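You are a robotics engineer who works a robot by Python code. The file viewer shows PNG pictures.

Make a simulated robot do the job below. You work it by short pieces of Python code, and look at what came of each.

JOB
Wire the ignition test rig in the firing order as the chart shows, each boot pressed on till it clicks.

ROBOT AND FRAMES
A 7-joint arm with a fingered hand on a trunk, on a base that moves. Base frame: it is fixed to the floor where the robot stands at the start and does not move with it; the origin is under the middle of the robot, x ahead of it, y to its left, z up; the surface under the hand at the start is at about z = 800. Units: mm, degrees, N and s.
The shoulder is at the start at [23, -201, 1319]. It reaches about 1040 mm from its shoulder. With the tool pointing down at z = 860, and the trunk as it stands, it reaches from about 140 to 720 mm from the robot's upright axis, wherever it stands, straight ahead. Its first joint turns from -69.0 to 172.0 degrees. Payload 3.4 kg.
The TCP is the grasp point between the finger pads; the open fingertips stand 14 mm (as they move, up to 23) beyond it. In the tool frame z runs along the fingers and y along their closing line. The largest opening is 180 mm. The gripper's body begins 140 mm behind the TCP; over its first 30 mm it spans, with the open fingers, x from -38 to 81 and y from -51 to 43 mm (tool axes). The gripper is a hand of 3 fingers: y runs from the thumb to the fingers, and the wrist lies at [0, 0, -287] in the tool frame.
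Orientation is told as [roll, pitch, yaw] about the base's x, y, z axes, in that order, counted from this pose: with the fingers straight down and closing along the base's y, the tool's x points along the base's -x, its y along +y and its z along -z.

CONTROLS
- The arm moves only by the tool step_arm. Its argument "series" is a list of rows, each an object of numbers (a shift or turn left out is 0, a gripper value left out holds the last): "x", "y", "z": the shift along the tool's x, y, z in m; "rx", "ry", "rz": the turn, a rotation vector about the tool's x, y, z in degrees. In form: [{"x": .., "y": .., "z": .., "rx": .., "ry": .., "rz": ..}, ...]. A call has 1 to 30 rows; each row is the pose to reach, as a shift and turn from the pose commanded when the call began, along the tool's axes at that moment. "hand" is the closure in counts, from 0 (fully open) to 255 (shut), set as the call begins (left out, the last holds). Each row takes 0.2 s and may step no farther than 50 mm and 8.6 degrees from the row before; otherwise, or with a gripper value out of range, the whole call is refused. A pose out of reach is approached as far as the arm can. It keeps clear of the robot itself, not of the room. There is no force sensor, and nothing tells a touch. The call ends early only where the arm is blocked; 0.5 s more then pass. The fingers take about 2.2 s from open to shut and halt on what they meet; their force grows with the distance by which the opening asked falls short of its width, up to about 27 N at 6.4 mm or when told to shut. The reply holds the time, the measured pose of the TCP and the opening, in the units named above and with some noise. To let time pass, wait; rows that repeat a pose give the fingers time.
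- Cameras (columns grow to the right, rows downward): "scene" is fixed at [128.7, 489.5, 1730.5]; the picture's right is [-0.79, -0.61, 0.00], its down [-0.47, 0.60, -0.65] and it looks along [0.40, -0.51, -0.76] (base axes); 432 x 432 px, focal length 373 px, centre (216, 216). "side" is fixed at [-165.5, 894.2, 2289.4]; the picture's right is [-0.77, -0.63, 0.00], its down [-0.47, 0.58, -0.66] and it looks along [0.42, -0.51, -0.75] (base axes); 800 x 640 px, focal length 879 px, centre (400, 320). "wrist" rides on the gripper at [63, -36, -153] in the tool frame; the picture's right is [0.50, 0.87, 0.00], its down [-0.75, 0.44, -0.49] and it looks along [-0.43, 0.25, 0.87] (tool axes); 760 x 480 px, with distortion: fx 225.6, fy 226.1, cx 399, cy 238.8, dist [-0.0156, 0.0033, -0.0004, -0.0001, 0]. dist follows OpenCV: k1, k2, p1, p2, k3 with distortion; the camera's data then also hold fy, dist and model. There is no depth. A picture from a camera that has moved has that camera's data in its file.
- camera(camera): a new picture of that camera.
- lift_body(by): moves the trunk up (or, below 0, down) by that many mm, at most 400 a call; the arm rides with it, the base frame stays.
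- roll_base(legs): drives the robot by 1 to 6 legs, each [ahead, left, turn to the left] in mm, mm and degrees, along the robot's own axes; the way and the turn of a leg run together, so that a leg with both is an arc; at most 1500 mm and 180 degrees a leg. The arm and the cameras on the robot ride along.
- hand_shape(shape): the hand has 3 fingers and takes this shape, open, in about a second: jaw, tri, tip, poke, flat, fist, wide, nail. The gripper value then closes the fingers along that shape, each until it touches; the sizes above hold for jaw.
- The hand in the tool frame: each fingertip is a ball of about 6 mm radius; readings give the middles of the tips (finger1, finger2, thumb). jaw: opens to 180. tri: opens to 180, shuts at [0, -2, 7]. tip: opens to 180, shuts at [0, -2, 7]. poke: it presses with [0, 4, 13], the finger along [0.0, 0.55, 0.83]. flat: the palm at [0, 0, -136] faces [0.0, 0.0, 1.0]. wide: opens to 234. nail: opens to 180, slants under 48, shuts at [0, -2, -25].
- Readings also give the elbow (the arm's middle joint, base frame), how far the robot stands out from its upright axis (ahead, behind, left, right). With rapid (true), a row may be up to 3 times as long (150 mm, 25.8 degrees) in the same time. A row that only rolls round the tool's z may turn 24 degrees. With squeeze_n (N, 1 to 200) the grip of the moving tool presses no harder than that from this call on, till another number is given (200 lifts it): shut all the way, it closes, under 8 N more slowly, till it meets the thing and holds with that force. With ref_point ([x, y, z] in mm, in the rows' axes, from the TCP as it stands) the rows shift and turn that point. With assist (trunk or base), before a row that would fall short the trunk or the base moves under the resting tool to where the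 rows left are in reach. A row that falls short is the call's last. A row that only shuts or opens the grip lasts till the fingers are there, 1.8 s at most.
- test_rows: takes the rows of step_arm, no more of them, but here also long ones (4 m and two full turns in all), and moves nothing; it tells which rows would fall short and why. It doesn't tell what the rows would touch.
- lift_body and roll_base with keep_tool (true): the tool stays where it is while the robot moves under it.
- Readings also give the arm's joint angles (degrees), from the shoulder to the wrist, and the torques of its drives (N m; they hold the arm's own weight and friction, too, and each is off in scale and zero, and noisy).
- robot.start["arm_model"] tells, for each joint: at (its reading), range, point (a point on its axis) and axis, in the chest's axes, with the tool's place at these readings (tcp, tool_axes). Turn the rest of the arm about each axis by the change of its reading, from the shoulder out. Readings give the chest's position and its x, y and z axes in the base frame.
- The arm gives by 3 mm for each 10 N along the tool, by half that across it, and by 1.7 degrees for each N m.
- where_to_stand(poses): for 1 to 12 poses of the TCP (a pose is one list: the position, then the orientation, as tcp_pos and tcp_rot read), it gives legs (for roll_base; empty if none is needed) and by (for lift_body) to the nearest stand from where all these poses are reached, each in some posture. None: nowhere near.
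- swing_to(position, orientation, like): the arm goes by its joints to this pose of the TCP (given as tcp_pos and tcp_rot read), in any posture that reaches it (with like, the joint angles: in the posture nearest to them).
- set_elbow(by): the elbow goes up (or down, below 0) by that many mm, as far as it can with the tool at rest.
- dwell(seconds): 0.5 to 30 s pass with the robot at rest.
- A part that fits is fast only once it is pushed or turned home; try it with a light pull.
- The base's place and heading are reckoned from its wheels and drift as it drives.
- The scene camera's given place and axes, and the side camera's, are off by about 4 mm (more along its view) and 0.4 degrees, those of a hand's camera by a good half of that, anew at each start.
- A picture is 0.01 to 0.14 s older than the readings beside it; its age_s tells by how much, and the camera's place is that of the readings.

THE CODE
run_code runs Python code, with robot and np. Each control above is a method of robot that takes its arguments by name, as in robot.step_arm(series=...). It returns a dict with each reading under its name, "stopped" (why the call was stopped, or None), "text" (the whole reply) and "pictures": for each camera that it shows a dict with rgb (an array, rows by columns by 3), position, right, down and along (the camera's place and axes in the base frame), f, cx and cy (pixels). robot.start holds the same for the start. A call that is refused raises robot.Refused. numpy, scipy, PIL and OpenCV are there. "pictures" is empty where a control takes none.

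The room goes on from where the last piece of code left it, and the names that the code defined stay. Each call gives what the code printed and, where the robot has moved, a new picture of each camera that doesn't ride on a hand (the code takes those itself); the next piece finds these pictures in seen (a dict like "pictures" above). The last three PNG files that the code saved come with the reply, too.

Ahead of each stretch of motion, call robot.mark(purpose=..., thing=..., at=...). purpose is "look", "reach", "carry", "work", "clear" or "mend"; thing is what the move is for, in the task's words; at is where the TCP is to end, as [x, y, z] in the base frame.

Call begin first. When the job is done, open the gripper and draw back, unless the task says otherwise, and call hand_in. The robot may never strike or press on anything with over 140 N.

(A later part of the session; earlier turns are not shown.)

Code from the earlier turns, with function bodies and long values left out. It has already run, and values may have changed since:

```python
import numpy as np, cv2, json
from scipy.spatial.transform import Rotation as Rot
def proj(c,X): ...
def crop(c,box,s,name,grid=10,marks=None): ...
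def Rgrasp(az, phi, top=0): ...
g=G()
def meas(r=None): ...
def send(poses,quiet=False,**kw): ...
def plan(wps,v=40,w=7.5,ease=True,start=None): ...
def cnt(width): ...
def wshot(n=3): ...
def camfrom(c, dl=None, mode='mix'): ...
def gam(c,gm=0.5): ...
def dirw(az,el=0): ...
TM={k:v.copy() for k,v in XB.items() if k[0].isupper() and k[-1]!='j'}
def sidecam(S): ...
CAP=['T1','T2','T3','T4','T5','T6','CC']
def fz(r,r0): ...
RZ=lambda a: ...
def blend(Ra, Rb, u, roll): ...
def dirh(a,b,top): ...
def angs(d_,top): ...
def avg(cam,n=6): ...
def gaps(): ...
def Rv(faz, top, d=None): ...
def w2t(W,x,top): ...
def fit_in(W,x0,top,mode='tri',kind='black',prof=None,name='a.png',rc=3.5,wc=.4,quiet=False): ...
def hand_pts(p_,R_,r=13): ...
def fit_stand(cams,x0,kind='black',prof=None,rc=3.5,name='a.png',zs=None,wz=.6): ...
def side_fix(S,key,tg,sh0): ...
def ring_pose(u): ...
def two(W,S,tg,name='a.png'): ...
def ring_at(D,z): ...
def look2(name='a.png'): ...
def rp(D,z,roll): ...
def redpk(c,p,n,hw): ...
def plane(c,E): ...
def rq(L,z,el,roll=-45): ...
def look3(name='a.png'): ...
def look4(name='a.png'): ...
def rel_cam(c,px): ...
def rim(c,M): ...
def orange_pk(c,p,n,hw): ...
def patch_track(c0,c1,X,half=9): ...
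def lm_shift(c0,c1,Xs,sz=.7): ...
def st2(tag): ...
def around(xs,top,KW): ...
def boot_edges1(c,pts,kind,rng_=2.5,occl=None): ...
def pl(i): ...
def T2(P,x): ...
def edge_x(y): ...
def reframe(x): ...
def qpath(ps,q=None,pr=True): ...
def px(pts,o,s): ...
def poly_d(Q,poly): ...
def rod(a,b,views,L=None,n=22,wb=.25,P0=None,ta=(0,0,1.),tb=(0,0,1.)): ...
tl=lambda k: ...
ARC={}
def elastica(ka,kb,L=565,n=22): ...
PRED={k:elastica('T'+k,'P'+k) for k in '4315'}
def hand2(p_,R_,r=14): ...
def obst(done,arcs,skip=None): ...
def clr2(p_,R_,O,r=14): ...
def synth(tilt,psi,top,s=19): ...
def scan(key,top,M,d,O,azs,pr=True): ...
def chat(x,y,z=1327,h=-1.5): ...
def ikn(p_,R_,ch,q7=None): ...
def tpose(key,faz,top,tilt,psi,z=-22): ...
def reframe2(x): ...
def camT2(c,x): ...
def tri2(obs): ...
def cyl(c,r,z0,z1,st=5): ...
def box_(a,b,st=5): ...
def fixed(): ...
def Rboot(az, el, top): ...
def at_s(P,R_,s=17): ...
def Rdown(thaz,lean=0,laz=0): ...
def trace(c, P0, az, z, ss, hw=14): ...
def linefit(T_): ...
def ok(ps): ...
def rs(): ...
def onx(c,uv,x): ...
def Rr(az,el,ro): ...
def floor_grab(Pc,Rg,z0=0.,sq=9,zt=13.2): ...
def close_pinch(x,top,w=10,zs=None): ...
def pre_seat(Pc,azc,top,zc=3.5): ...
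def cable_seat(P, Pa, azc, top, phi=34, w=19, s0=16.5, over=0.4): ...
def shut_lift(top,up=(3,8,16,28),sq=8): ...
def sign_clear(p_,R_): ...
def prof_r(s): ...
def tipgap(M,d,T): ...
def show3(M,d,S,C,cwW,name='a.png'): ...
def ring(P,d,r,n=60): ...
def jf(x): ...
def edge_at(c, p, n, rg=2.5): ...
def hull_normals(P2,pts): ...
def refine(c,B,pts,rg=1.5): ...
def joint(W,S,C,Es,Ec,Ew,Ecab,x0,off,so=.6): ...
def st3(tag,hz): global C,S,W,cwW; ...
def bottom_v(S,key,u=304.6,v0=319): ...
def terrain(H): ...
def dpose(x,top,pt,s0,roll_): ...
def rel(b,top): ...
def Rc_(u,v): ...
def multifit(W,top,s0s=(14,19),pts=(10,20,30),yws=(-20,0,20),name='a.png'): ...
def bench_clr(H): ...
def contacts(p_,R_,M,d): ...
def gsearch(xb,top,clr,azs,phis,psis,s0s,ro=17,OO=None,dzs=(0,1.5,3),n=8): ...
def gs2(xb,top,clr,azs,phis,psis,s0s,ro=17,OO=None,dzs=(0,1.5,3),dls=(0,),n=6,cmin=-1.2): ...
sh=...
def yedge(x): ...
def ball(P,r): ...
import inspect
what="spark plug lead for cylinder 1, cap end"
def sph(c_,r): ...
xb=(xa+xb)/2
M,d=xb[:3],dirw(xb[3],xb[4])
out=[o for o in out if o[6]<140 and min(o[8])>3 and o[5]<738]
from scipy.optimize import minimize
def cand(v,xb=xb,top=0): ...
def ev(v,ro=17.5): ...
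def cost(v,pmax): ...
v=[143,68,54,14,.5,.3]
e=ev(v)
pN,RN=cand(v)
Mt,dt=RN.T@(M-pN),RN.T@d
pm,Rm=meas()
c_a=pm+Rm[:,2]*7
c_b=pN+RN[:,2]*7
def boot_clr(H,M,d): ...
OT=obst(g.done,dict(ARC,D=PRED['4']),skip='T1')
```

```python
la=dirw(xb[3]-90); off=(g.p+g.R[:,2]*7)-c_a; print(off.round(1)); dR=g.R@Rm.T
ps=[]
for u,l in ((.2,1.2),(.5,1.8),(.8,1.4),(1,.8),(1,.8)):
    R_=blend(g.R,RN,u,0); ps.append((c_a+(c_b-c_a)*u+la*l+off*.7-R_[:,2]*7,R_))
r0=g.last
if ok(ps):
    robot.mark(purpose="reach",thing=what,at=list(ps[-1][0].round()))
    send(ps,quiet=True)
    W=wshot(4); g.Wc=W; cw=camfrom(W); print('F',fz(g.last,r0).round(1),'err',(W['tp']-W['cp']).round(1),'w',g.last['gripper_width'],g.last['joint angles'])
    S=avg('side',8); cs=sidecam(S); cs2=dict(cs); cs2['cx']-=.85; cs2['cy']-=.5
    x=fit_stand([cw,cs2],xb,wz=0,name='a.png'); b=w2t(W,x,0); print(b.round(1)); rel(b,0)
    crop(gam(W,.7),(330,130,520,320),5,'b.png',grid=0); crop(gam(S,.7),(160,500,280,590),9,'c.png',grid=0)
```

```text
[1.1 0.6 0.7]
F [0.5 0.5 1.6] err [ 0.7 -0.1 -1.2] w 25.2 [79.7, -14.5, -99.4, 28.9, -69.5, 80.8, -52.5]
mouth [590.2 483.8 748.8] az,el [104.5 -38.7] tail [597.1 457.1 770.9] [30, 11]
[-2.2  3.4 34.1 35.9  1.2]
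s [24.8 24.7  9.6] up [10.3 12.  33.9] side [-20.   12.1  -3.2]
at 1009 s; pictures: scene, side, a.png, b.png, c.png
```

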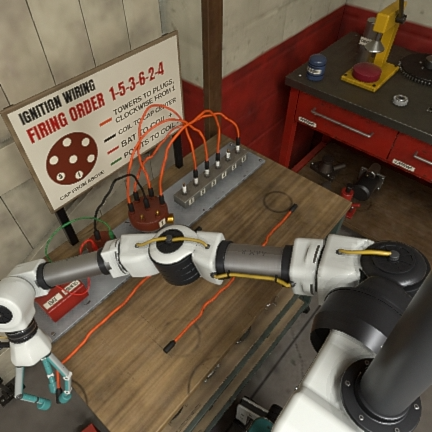

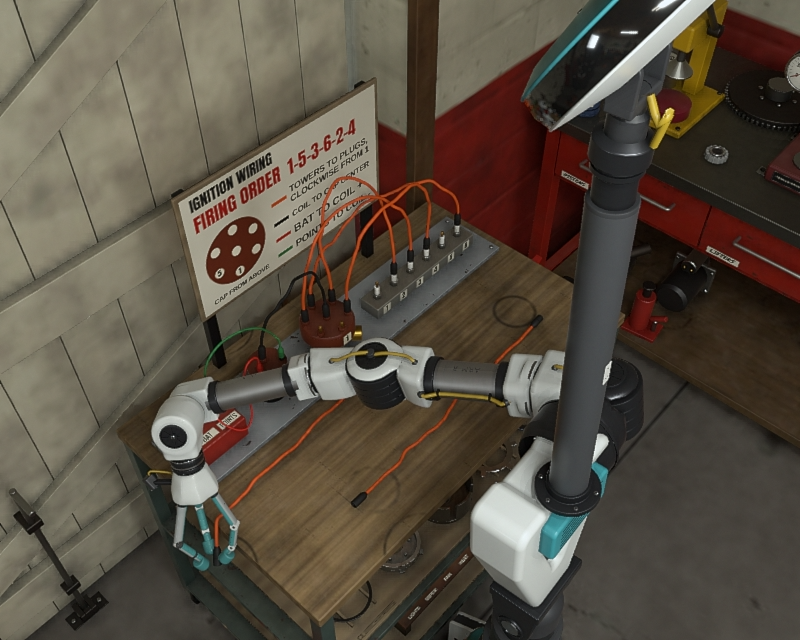

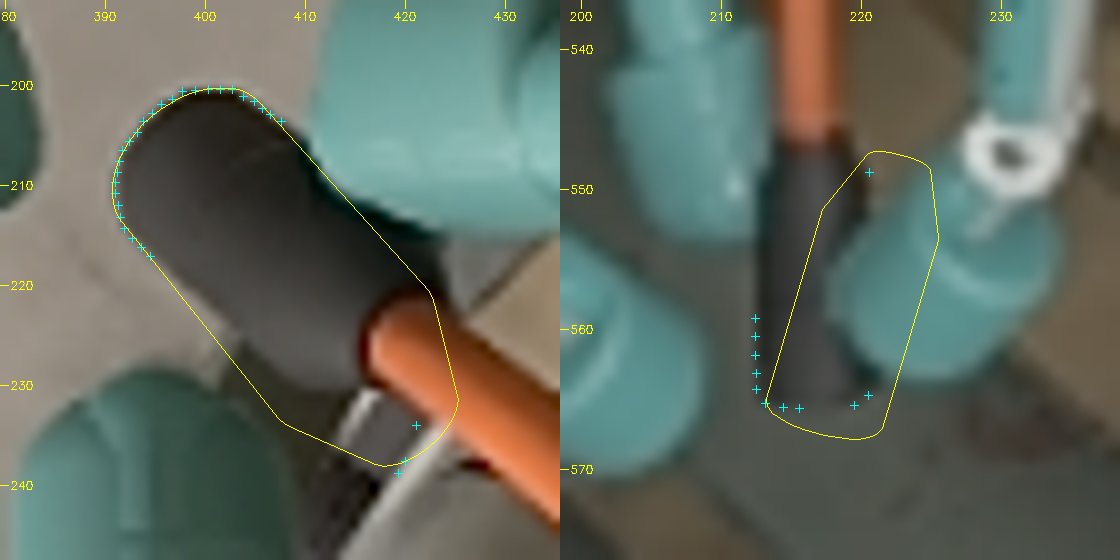

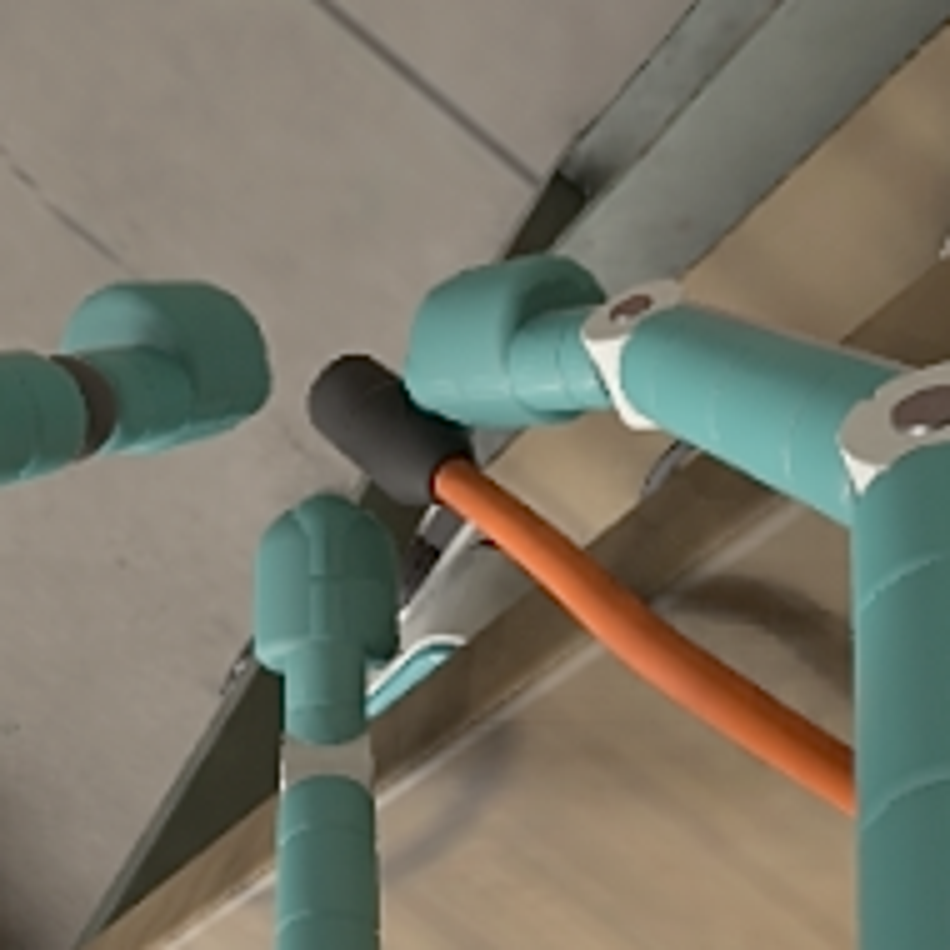

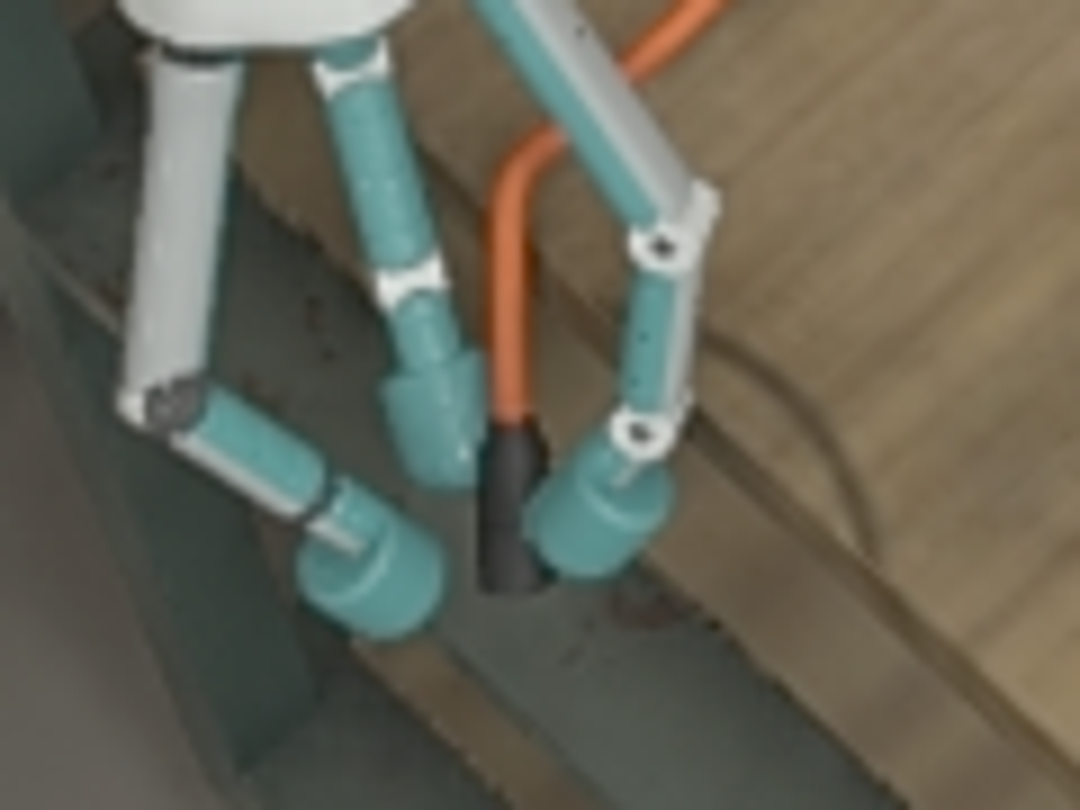

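```python
pm,Rm=meas()
for bt in ([-3,3,28,27,-12],[-1,1,22,30,-10],[-3,3,32,24,-14]):
    dd=Rm@dirh(bt[3],bt[4],0); x0=np.r_[pm+Rm@np.array(bt[:3],float),np.degrees(np.arctan2(dd[1],dd[0])),np.degrees(np.arcsin(dd[2]))]
    x=fit_stand([cw,cs2],x0,wz=0,name='a.png'); b=w2t(W,x,0); print(b.round(1)); rel(b,0)
    H=hand_pts(pm,Rm,18.3); bc=boot_clr(H,x[:3],dirw(x[3],x[4])); print([bc[H[:,4]==i].min().round(1) for i in range(3)])
print((pm+np.array(g.last['fingertips'])@Rm.T).round(1))
```

```text
mouth [591.4 482.6 751.5] az,el [124.8 -41.7] tail [606.4 461.  774.9] [41, 16]
[ -1.8   3.8  31.1  25.8 -10.9]
s [26.9 20.3 12.7] up [ 6.3  4.8 30.6] side [-13.7  17.8   3.1]
[np.float64(0.8), np.float64(5.0), np.float64(16.6)]
mouth [591.3 482.5 751.4] az,el [126.8 -42.2] tail [606.9 461.6 775.1] [39, 17]
[ -1.9   3.9  31.1  24.5 -11.8]
s [27.2 20.2 13.4] up [ 5.9  4.4 30.5] side [-13.4  18.    3.4]
[np.float64(0.3), np.float64(5.1), np.float64(16.4)]
mouth [591.6 482.5 751.8] az,el [125.7 -42.1] tail [606.9 461.3 775.4] [40, 17]
[ -1.7   3.8  30.7  25.  -11.2]
s [26.7 19.9 12.7] up [ 5.8  4.4 30.3] side [-13.5  18.    3.2]
[np.float64(0.5), np.float64(5.0), np.float64(16.3)]
[[616.7 471.9 765.6]
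 [586.2 472.7 775.8]
 [602.4 498.7 778. ]]
at 1009 s; pictures: a.png
```

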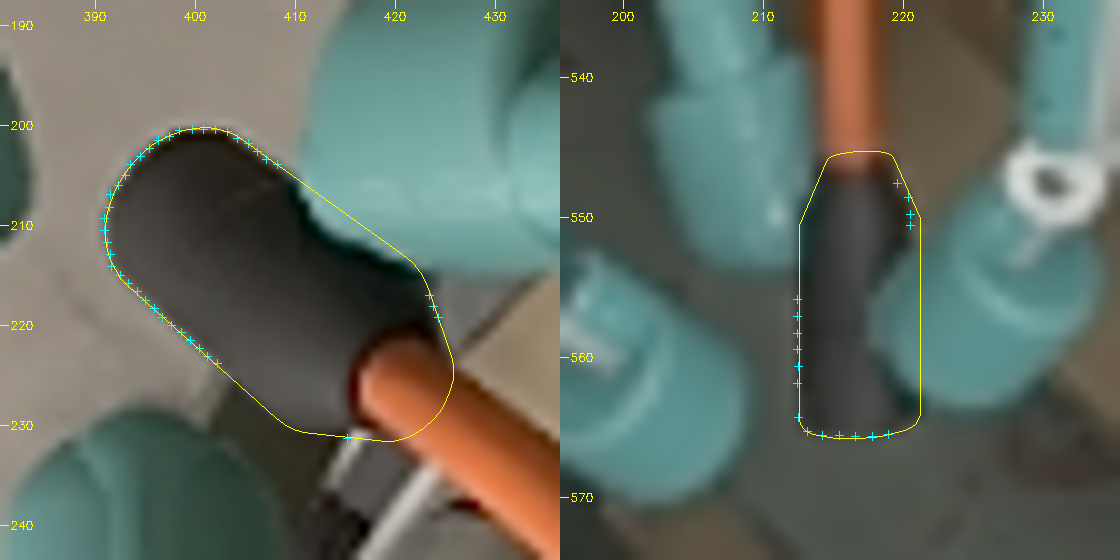

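```python
xb=x.copy(); la=dirw(40)
ps=[(g.p+la*3+[0,1,4],g.R),(g.p+la*7+[0,2,10],g.R),(g.p+la*9+[0,3,14],g.R),(g.p+la*9+[0,3,14],g.R)]
for (p_,R_),r_ in zip(ps,(20,23,24,24)): print(bench_clr(hand_pts(p_+[.7,0,-1.2],R_,r_)).min().round(1),end=' ')
def look2(xs,top=0,box=(160,500,280,590)):
    W=wshot(4); g.Wc=W; cw=camfrom(W); S=avg('side',8); cs=sidecam(S); cs2=dict(cs); cs2['cx']-=.85; cs2['cy']-=.5; g.cw,g.cs2=cw,cs2
    crop(gam(W,.7),(330,130,520,320),5,'b.png',grid=0,marks=proj(cw,[xs[:3],xs[:3]-dirw(xs[3],xs[4])*35])); crop(gam(S,.7),box,9,'c.png',grid=0,marks=proj(cs2,[xs[:3],xs[:3]-dirw(xs[3],xs[4])*35])); print('err',(W['tp']-W['cp']).round(1),'w',g.last['gripper_width'])
if ok(ps):
    robot.mark(purpose="mend",thing=what,at=list(ps[-1][0].round()))
    send(ps,hand=cnt(37),quiet=True); look2(xb)
```

```text
6.4 11.1 14.3 14.3 err [ 0.6 -0.1 -2.3] w 37.9
at 1010 s; pictures: scene, side, b.png, c.png
```

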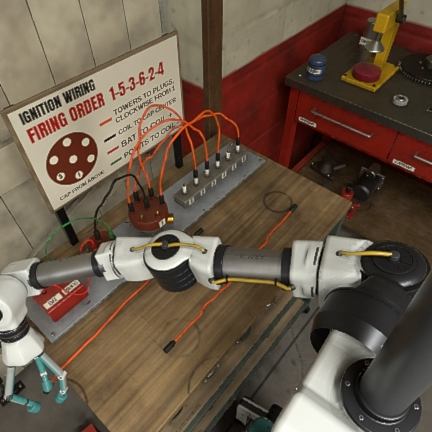

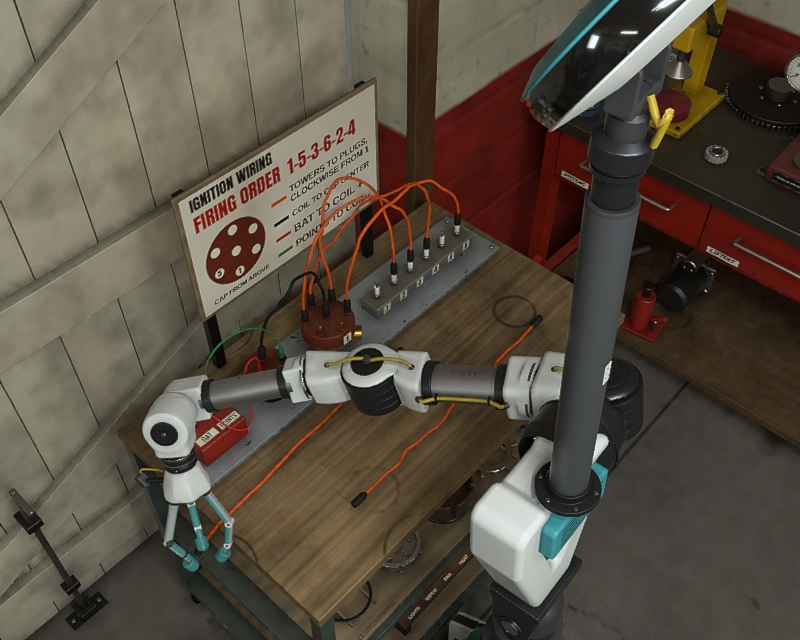

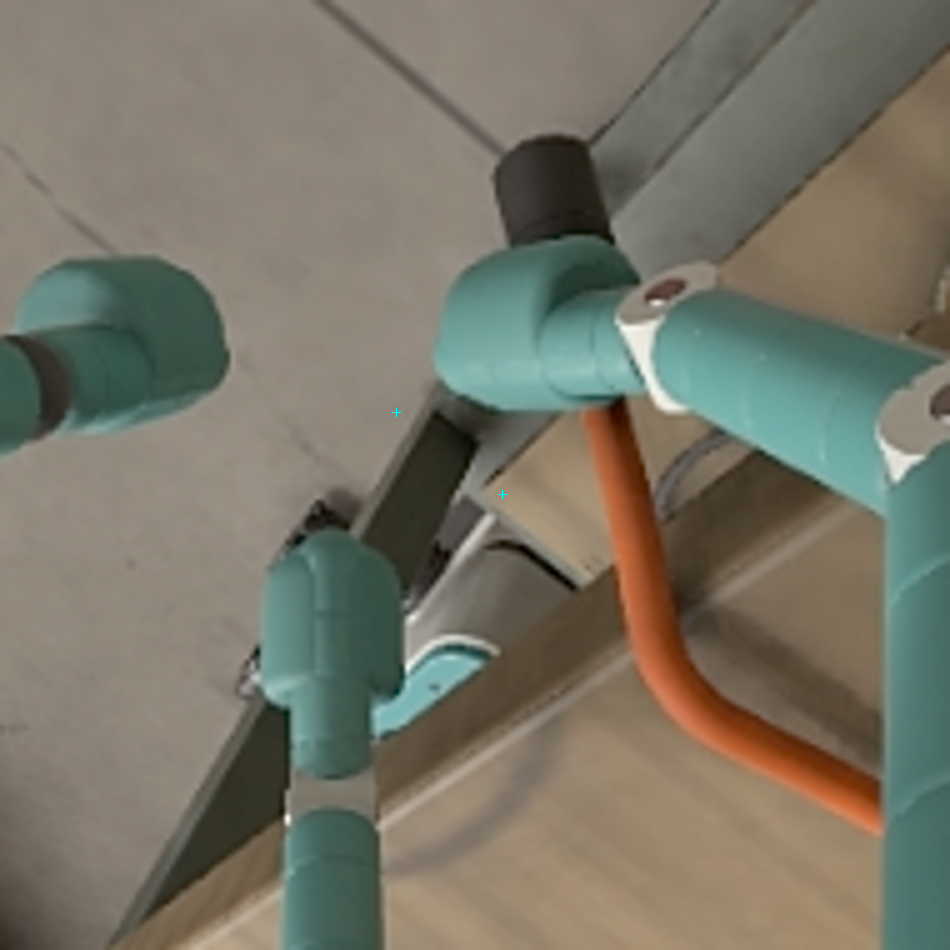

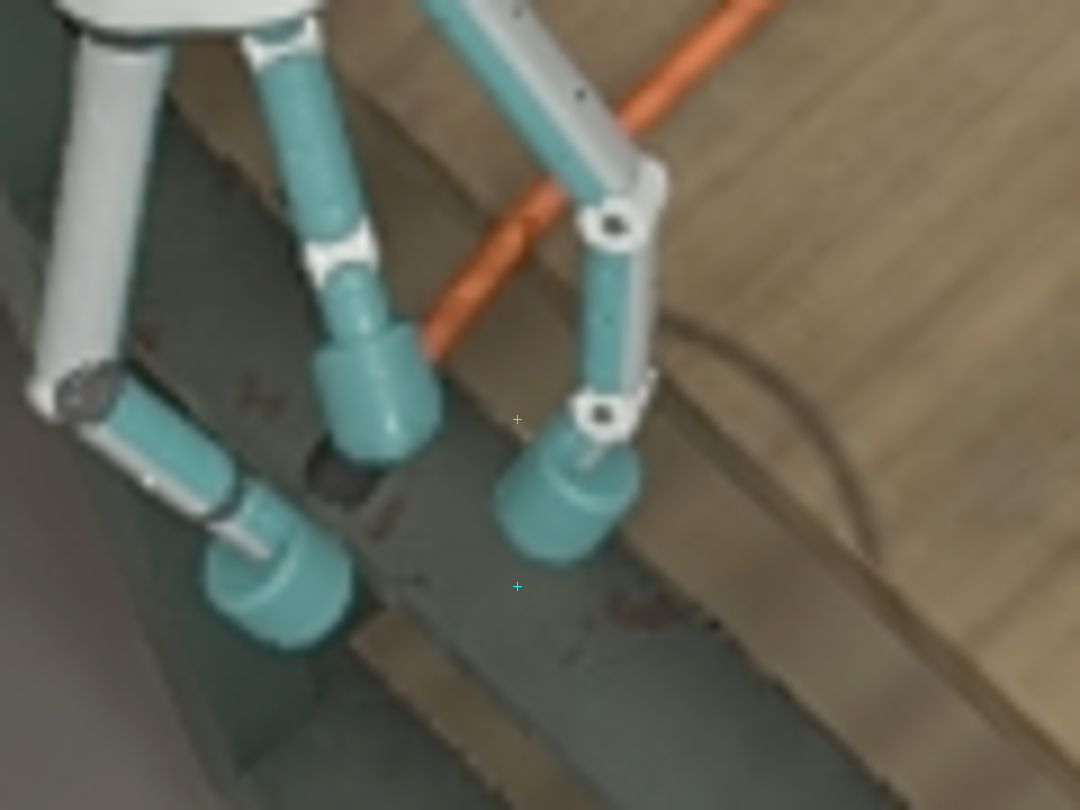

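```python
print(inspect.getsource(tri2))
Pm_=tri2(g.cw,(439,163),g.cs2,(197.8,553.0)); print(Pm_)
for a,b in (((451,212),(208.3,538.3)),((464,266),(217.5,526)),((505,292),(230,512))): print(tri2(g.cw,a,g.cs2,b))
```

```text
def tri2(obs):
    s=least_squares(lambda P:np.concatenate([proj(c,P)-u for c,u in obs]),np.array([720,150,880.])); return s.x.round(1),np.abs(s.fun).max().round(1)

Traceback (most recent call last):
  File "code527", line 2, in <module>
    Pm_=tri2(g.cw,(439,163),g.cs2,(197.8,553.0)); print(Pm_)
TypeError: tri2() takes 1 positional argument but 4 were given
at 1010 s; pictures: none, as the robot has not moved
```

```python
Pm_=tri2([(g.cw,(439,163)),(g.cs2,(197.8,553.0))]); print(Pm_)
Pt_=tri2([(g.cw,(451,212)),(g.cs2,(208.3,538.3))]); print(Pt_)
print(tri2([(g.cw,(464,266)),(g.cs2,(217.5,526))]))
dd=Pm_[0]-Pt_[0]; dd/=np.linalg.norm(dd); x0=np.r_[Pm_[0],np.degrees(np.arctan2(dd[1],dd[0])),np.degrees(np.arcsin(dd[2]))]; print(x0)
x=fit_stand([g.cw,g.cs2],x0,wz=0,name='a.png')
pm,Rm=meas(); H=hand_pts(pm,Rm,24.5); bc=boot_clr(H,x[:3],dirw(x[3],x[4])); print([bc[H[:,4]==i].min().round(1) for i in range(3)])
```

```text
(array([642.1, 484.2, 743. ]), np.float64(0.1))
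(array([630.7, 457.7, 776.4]), np.float64(0.8))
(array([620.5, 433.8, 807.7]), np.float64(3.1))
[642.1        484.2        743.          66.72317224 -49.18236581]
mouth [641.8 485.4 743.1] az,el [ 66.3 -45.9] tail [631.9 462.9 768.5] [47, 8]
[np.float64(3.3), np.float64(36.6), np.float64(45.9)]
at 1010 s; pictures: a.png
```

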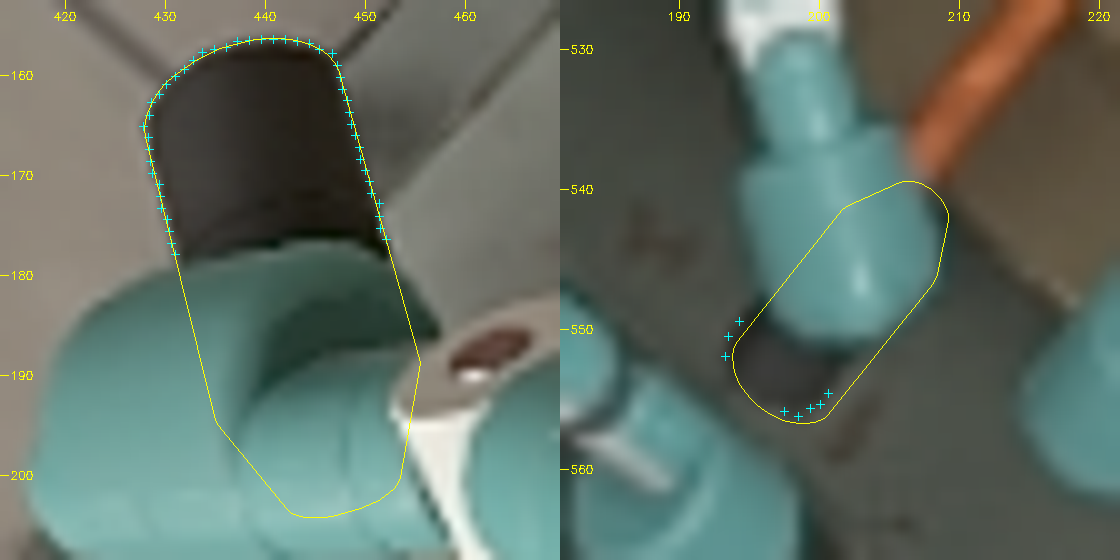

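```python
xb=x.copy(); M,d=xb[:3],dirw(xb[3],xb[4])
def cand(v,top=0):
    az,phi,psi,s0,du,dl=v; M,d=xb[:3],dirw(xb[3],xb[4]); R_=Rgrasp(az,phi,top)@RZ(psi); la=dirw(xb[3]-90); up=np.cross(la,d)
    return M-d*s0+up*du+la*dl-R_[:,2]*7,R_
for pmax in (26,32,38,44):
    for az,psi in ((66,-18),(84,0),(110,25)):
        v0=np.array([az,46+pmax-4,psi,14,0,0.])
        r=minimize(cost,v0,args=(pmax,),method='Nelder-Mead',options=dict(maxfev=300,initial_simplex=v0+np.vstack([np.zeros(6),np.diag([6,3,6,1,1,1])])))
        e=ev(r.x); print(pmax,r.x.round(1),round(r.fun,1),'clr',round(e[0],1),e[1][0].round(1),e[1][1].round(),e[1][2].round(),round(e[2]),e[3].round(),e[4],round(np.linalg.norm(cand(r.x)[0]-287*cand(r.x)[1][:,2]-sh)))
```

```text
26 [ 63.1  71.9 -18.9  14.6   1.5   0.9] 7.9 clr -7.9 [12.2 15.  12.8] [16. 19.  9.] [134. 119. 107.] 26 [582. 442. 797.   8.   1.] 72 637
26 [79.6 71.2 -3.3 14.6  0.9 -1.3] 9.3 clr -9.2 [14.2 13.2 12.5] [15. 19. 10.] [133. 103. 124.] 26 [676. 429. 798.   8.   0.] 20 649
26 [93.6 67.8  8.2 15.5  1.6  2.4] 11.7 clr -11.7 [10.8 17.  12.2] [15. 22. 11.] [129. 130. 101.] 26 [685. 427. 794.   8.   0.] 20 664
32 [ 65.6  78.  -17.2  12.    1.2   1. ] 2.7 clr -2.6 [12.  15.5 13.8] [14. 18.  5.] [134. 118. 108.] 32 [586. 447. 801.   8.   1.] 72 663
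32 [81.7 77.4 -2.1 11.6  1.3  1.1] 3.5 clr -3.5 [11.8 15.8 13.5] [12. 18.  5.] [133. 118. 109.] 32 [681. 436. 800.   8.   0.] 20 672
32 [104.   73.   18.2  14.9   0.9  -2.3] 6.9 clr -6.9 [15.2 13.  12.2] [14. 21. 10.] [134.  93. 133.] 32 [593. 441. 801.   8.   1.] 70 684
38 [ 65.1  83.9 -18.3  13.8   0.3  -0.9] -2.2 clr 2.2 [13.8 13.8 15. ] [16. 20.  5.] [134. 102. 124.] 38 [677. 441. 803.   8.   0.] 19 684
38 [83.8 83.6 -0.1 13.5  0.5 -0.6] -1.7 clr 1.7 [13.5 14.2 14.8] [15. 20.  5.] [134. 103. 123.] 38 [590. 451. 801.   8.   1.] 70 690
38 [109.8  81.1  25.   12.9   0.8  -0.3] -0.6 clr 0.6 [13.2 15.2 14.2] [13. 21.  5.] [134. 104. 122.] 38 [594. 449. 803.   8.   1.] 70 701
44 [ 67.6  89.9 -16.2  15.9  -0.2  -1.2] -6.1 clr 6.1 [14.  13.5 16.5] [18. 23.  5.] [134.  96. 130.] 44 [677. 446. 803.   8.   0.] 18 708
44 [84.7 89.9  0.8 15.9 -0.2 -1.3] -6.1 clr 6.1 [14.  13.5 16.5] [18. 23.  5.] [134.  96. 130.] 44 [589. 455. 803.   8.   1.] 69 708
44 [109.5  89.1  25.6  15.6   0.   -0.8] -5.6 clr 5.6 [13.8 14.  16.2] [18. 23.  5.] [134.  99. 127.] 43 [590. 454. 802.   8.   1.] 69 708
at 1010 s; pictures: none, as the robot has not moved
```

```python
v=[84,86.5,0,14.8,0,-.5]; e=ev(v); print(round(e[0],1),e[1][0],e[1][1].round(),e[1][2].round(),round(e[2]))
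pN,RN=cand(v); cN=pN+RN[:,2]*7; c_a=g.p+g.R[:,2]*7; print(c_a.round(1),cN.round(1)); oo=dirw(72); eo=np.array([-.5,0,1.5])
def cp(c_,R_): return (np.array(c_,float)-R_[:,2]*7,R_)
wps=[cp(c_a+[9,7,12],blend(g.R,RN,.3,0)),cp(cN+oo*16+[-4,0,38]+eo,blend(g.R,RN,.85,0)),cp(cN+oo*12+[0,0,12]+eo,RN)]
ps=plan(wps,14,6)
for i,(p_,R_) in enumerate(ps):
    H=hand_pts(p_-eo,R_,22); bc=boot_clr(H,M,d); print(i,bench_clr(H).min().round(1),[float(bc[H[:,4]==j].min().round(1)) for j in range(3)])
qpath(ps,pr=True)
if ok(ps):
    robot.mark(purpose="mend",thing=what,at=list(ps[-1][0].round()))
    send(ps,hand=cnt(32),quiet=True); look2(xb,box=(140,490,260,580)); x=fit_stand([g.cw,g.cs2],xb,wz=0,name='a.png'); b=w2t(g.Wc,x,0); print(b.round(1)); rel(b,0)
```

```text
3.4 [13.25 14.25 16.  ] [16. 22.  5.] [132. 103. 125.] 41
[607.2 489.7 788.6] [637.2 476.2 753.8]
0 22.1 [13.6, 38.4, 50.1]
1 28.2 [23.3, 38.1, 52.0]
2 26.9 [25.7, 29.1, 45.7]
3 23.9 [23.7, 21.4, 39.7]
4 19.4 [15.9, 11.9, 30.5]
5 16.7 [11.9, 5.6, 23.9]
6 15.6 [10.2, 3.6, 20.6]
[[  82  -16 -100   28  -70   81  -51    0]
 [  84  -16 -101   31  -72   79  -46    0]
 [  86  -17 -103   33  -75   77  -41    0]
 [  87  -17 -105   36  -78   75  -36    0]
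 [  86  -17 -106   37  -79   73  -35    0]
 [  86  -17 -107   37  -80   72  -34    0]
 [  86  -17 -107   37  -80   72  -34    0]] [  86  -17 -107   37  -80   72  -34    0]
err [-0.3  0.2 -1.5] w 31.0
mouth [637.2 486.8 744.1] az,el [ 76.  -49.3] tail [631.7 464.5 770.9] [56, 19]
[-2.8  2.6 29.3 36.8  5.7]
s [19.8 24.4  2.3] up [ 4.5  6.9 33.1] side [-24.7  13.3  -5.5]
at 1012 s; pictures: scene, side, b.png, c.png, a.png
```

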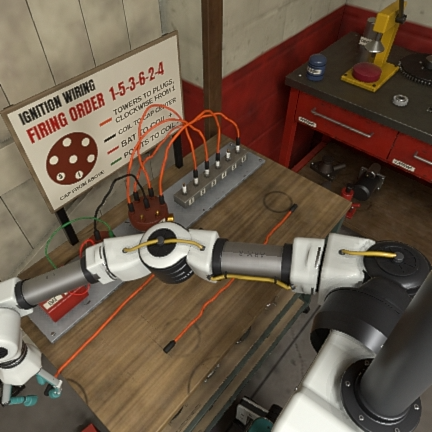

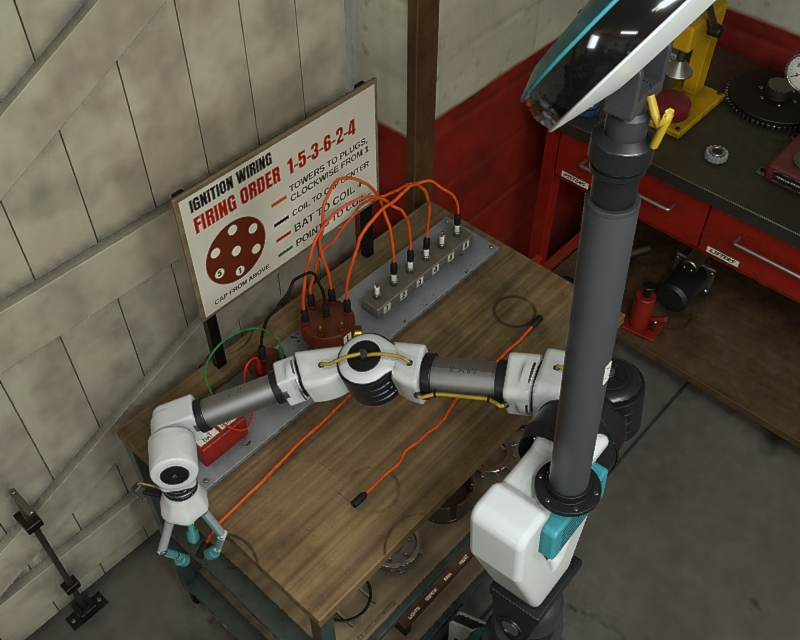

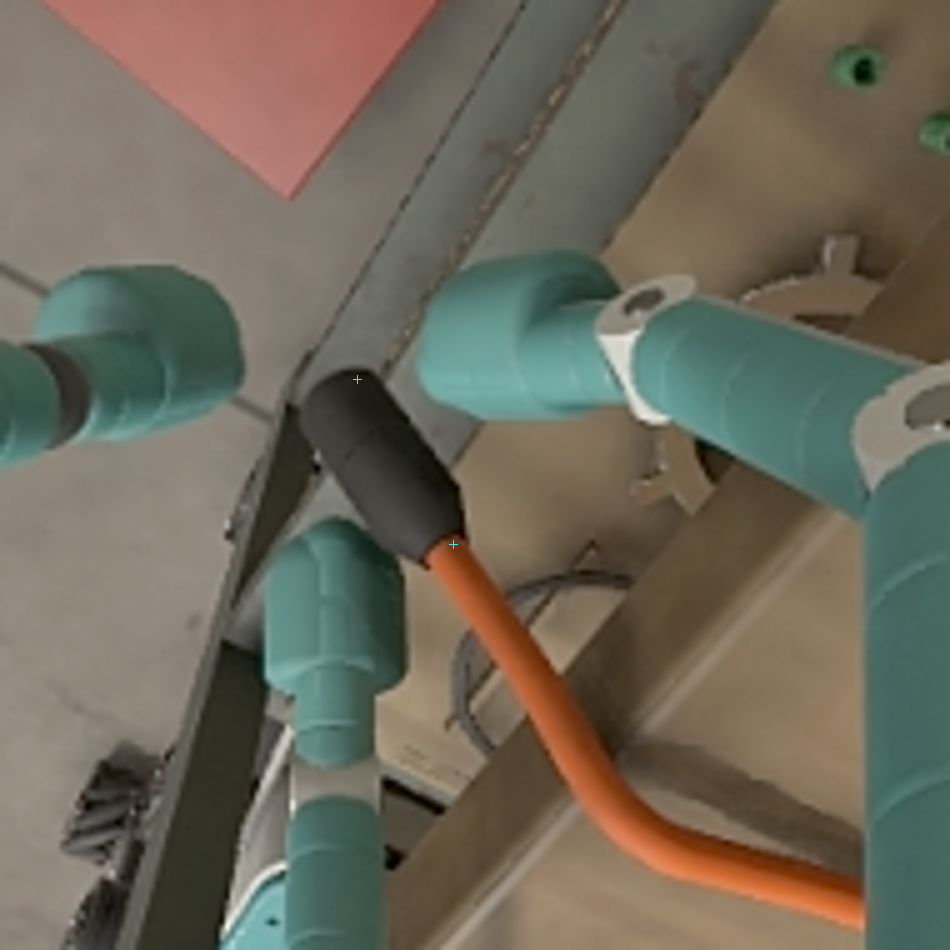

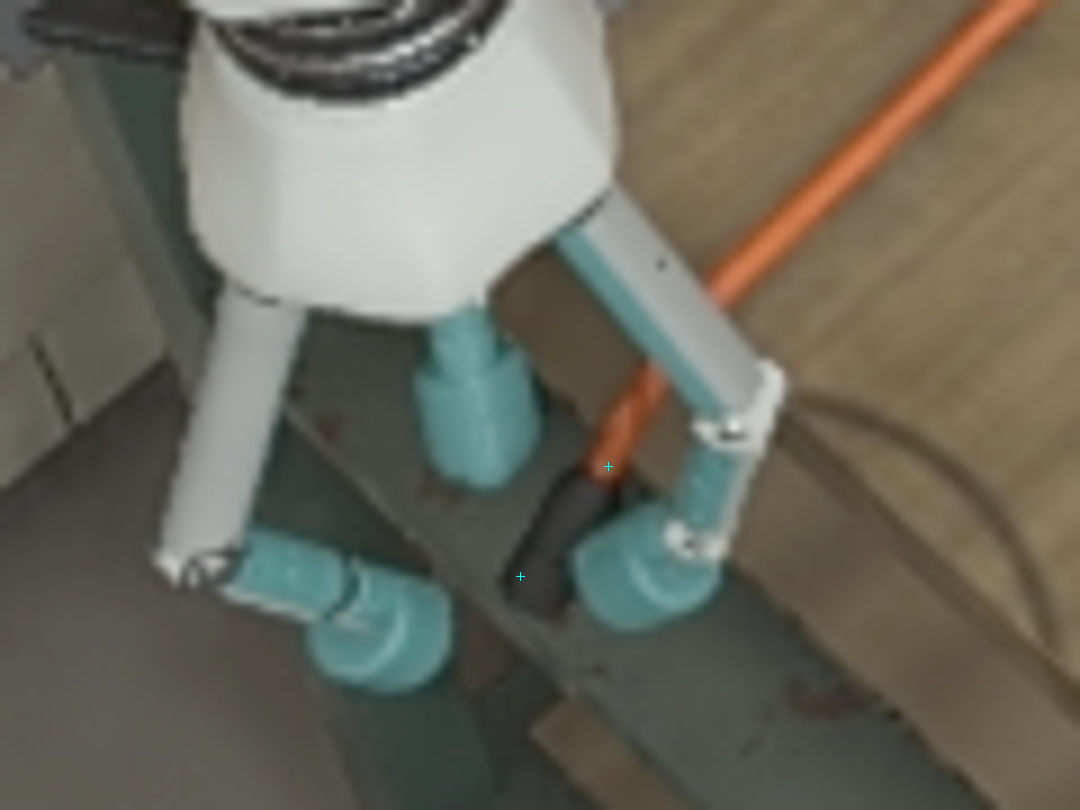

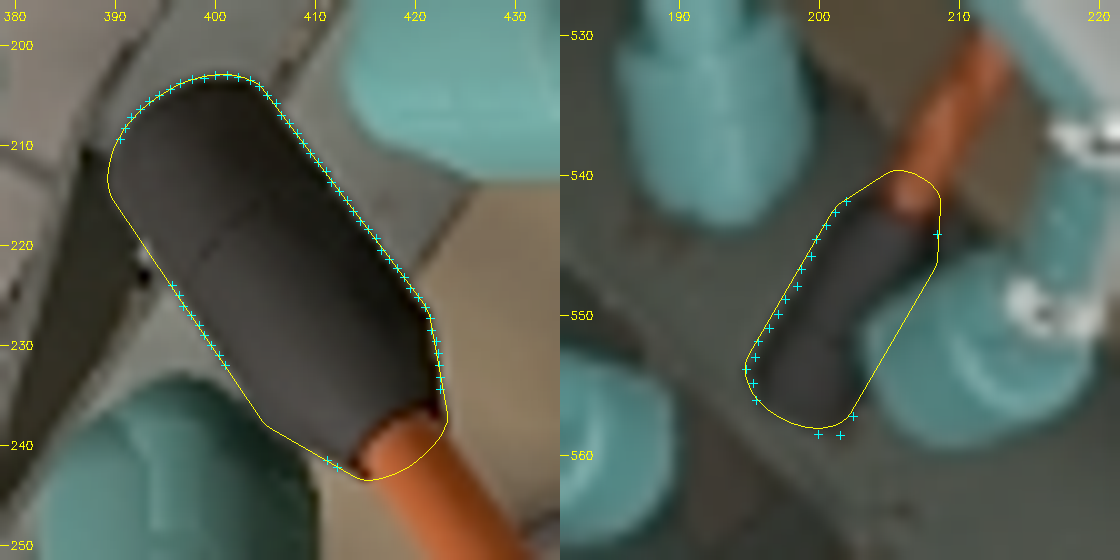

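```python
xb=x.copy(); M,d=xb[:3],dirw(xb[3],xb[4])
for v in ([84,88,0,15,0,0],[84,90,0,15.5,0,0],[84,87,0,14.5,.3,0]):
    e=ev(v,18.5); print(v,round(e[0],1),e[1][0],e[1][1].round(),e[1][2].round(),round(e[2]))
v=[84,88.5,0,15.2,0,0]; pN,RN=cand(v); cN=pN+RN[:,2]*7; pm,Rm=meas(); c_m=pm+Rm[:,2]*7; eo=(g.p+g.R[:,2]*7)-c_m; la=dirw(xb[3]-90); dv=cN-c_m; print(dv.round(1),eo.round(1)); dl_=la*(dv@la)
eo=eo*.6
ps=[cp(c_m+dl_*a+(dv-dl_)*u+eo,blend(g.R,RN,u,0)) for a,u in ((.8,.1),(1,.4),(1,.75),(1,1),(1,1))]
for (p_,R_),r_ in zip(ps,(21,20,19.5,19.5,19.5)):
    H=hand_pts(p_-eo,R_,r_); bc=boot_clr(H,M,d); print(bench_clr(H).min().round(1),[float(bc[H[:,4]==j].min().round(1)) for j in range(3)])
r0=g.last
if ok(ps):
    robot.mark(purpose="reach",thing=what,at=list(ps[-1][0].round()))
    send(ps,hand=cnt(27.5),quiet=True); look2(xb,box=(140,490,260,580)); x=fit_stand([g.cw,g.cs2],xb,wz=0,name='a.png'); b=w2t(g.Wc,x,0); print(b.round(1),'F',fz(g.last,r0).round(1)); rel(b,0)
```

```text
[84, 88, 0, 15, 0, 0] 5.5 [13.   13.75 16.25] [18. 20.  5.] [131. 111. 118.] 39
[84, 90, 0, 15.5, 0, 0] 7.0 [13.   14.   16.75] [19. 21.  5.] [132. 110. 118.] 41
[84, 87, 0, 14.5, 0.3, 0] 5.1 [13.25 14.   15.75] [17. 20.  5.] [133. 111. 117.] 38
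[ -5.3 -10.6 -10.1] [ 0.3 -0.2  1.5]
15.2 [7.8, 2.9, 17.1]
12.2 [5.3, 2.2, 11.7]
8.3 [4.7, 2.8, 5.8]
5.5 [5.4, 4.4, 1.9]
5.5 [5.4, 4.4, 1.9]
err [ 1.  -0.2 -2.4] w 26.2
mouth [637.  486.7 744.5] az,el [ 75.1 -48.3] tail [631.  464.  770.8] [51, 13]
[ 0.6 -9.5 18.1 39.9  6.1] F [0.3 0.2 0.2]
s [18.2 23.1  1.7] up [-10.2  -6.   14.9] side [-18.   16.   -1.5]
at 1014 s; pictures: scene, side, b.png, c.png, a.png
```

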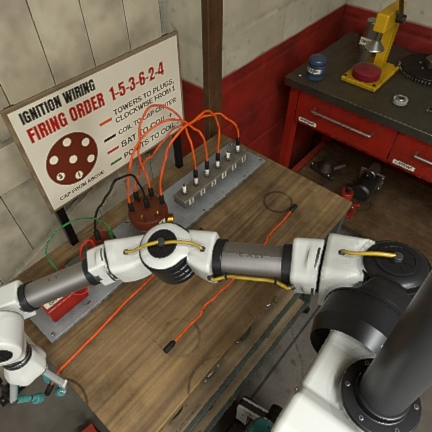

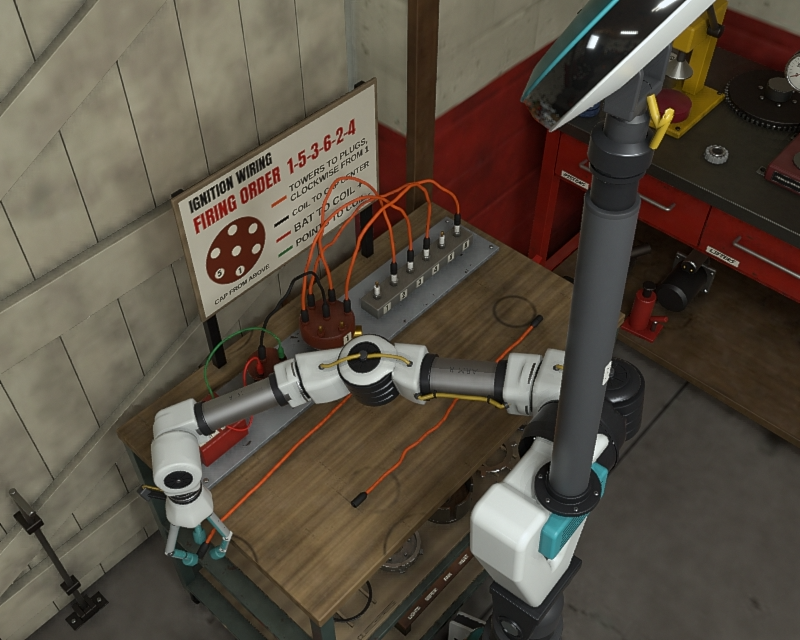

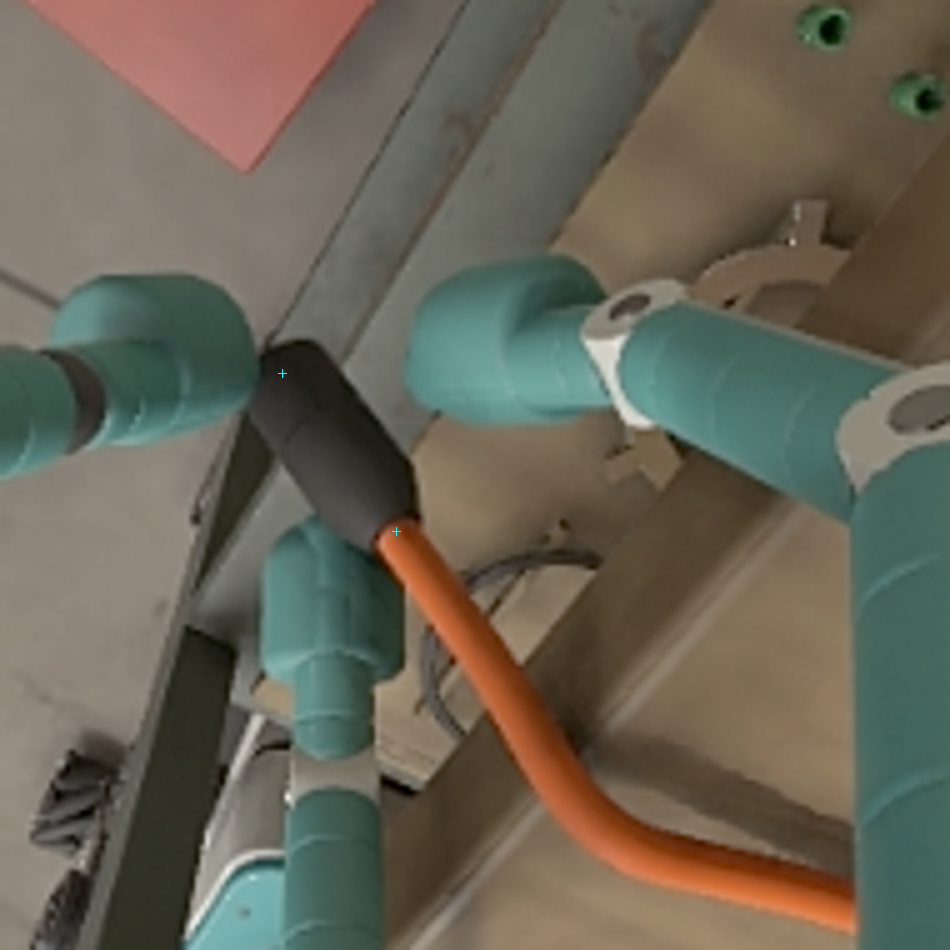

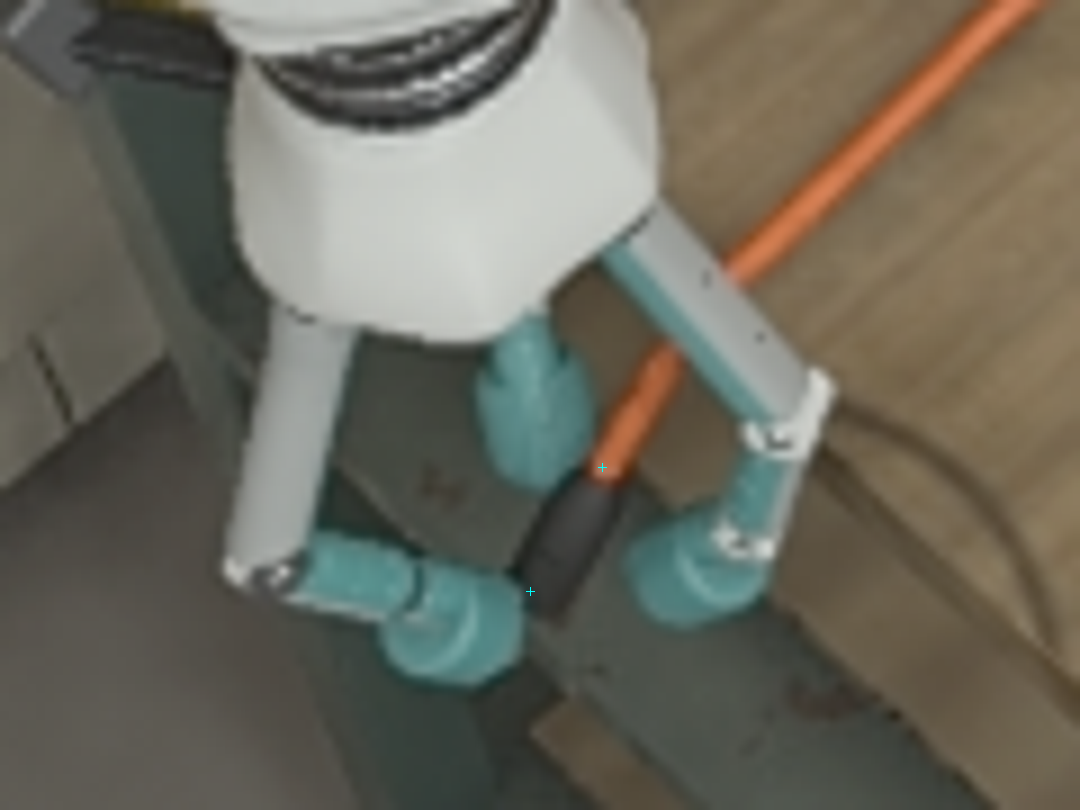

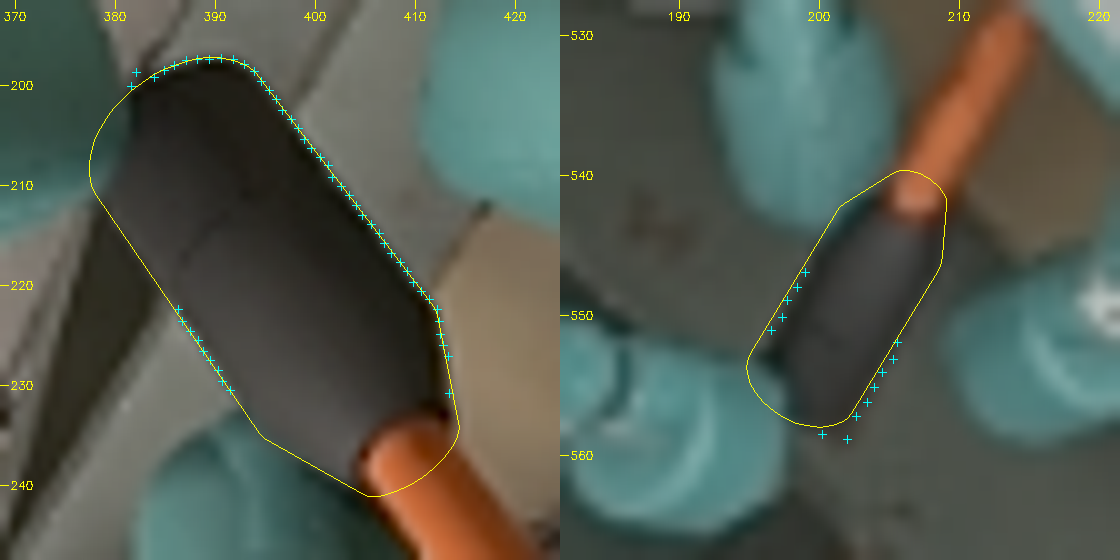

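```python
xb=x.copy(); M,d=xb[:3],dirw(xb[3],xb[4]); pm,Rm=meas(); c_m=pm+Rm[:,2]*7; la=dirw(xb[3]-90); upv=np.cross(la,d)
R1=Rgrasp(84,86,0); dc=-d*2.2+upv*.6-la*.8
p1,_=cp(g.p+g.R[:,2]*7+dc,R1)
print(bench_clr(hand_pts(cp(c_m+dc,R1)[0],R1,18.5)).min(),contacts(cp(c_m+dc,R1)[0],R1,M,d))
robot.mark(purpose="reach",thing=what,at=list(p1.round()))
send([(p1,R1),(p1,R1),(p1,R1)],hand=255,squeeze_n=8,quiet=True); print('shut w',g.last['gripper_width'],g.last['fingertips'])
W=wshot(3); fit_in(W,np.array([.6,-9,20,37,6.]),0,'tri',name='a.png'); print(gaps())
```

```text
2.711696351429815 (array([12.25, 14.25, 16.5 ]), array([18.49805454, 21.45343671,  5.93252457]), array([127.4566513, 116.8172934, 115.7260553]))
shut w 11.0 [[9.9, 4.8, 6.9], [-11.8, 8.0, 6.3], [-0.5, -10.6, 7.3]]
mouth [-1.56 -5.74 22.45] pitch,yaw [28.3 -0.6] n 21 6 rms 0.21 s [18.8 20.6 11. ] dist [11.4 11.4 11.5] under [11. 22.]
[147. 118.  95.]
at 1016 s; pictures: scene, side, a.png
```

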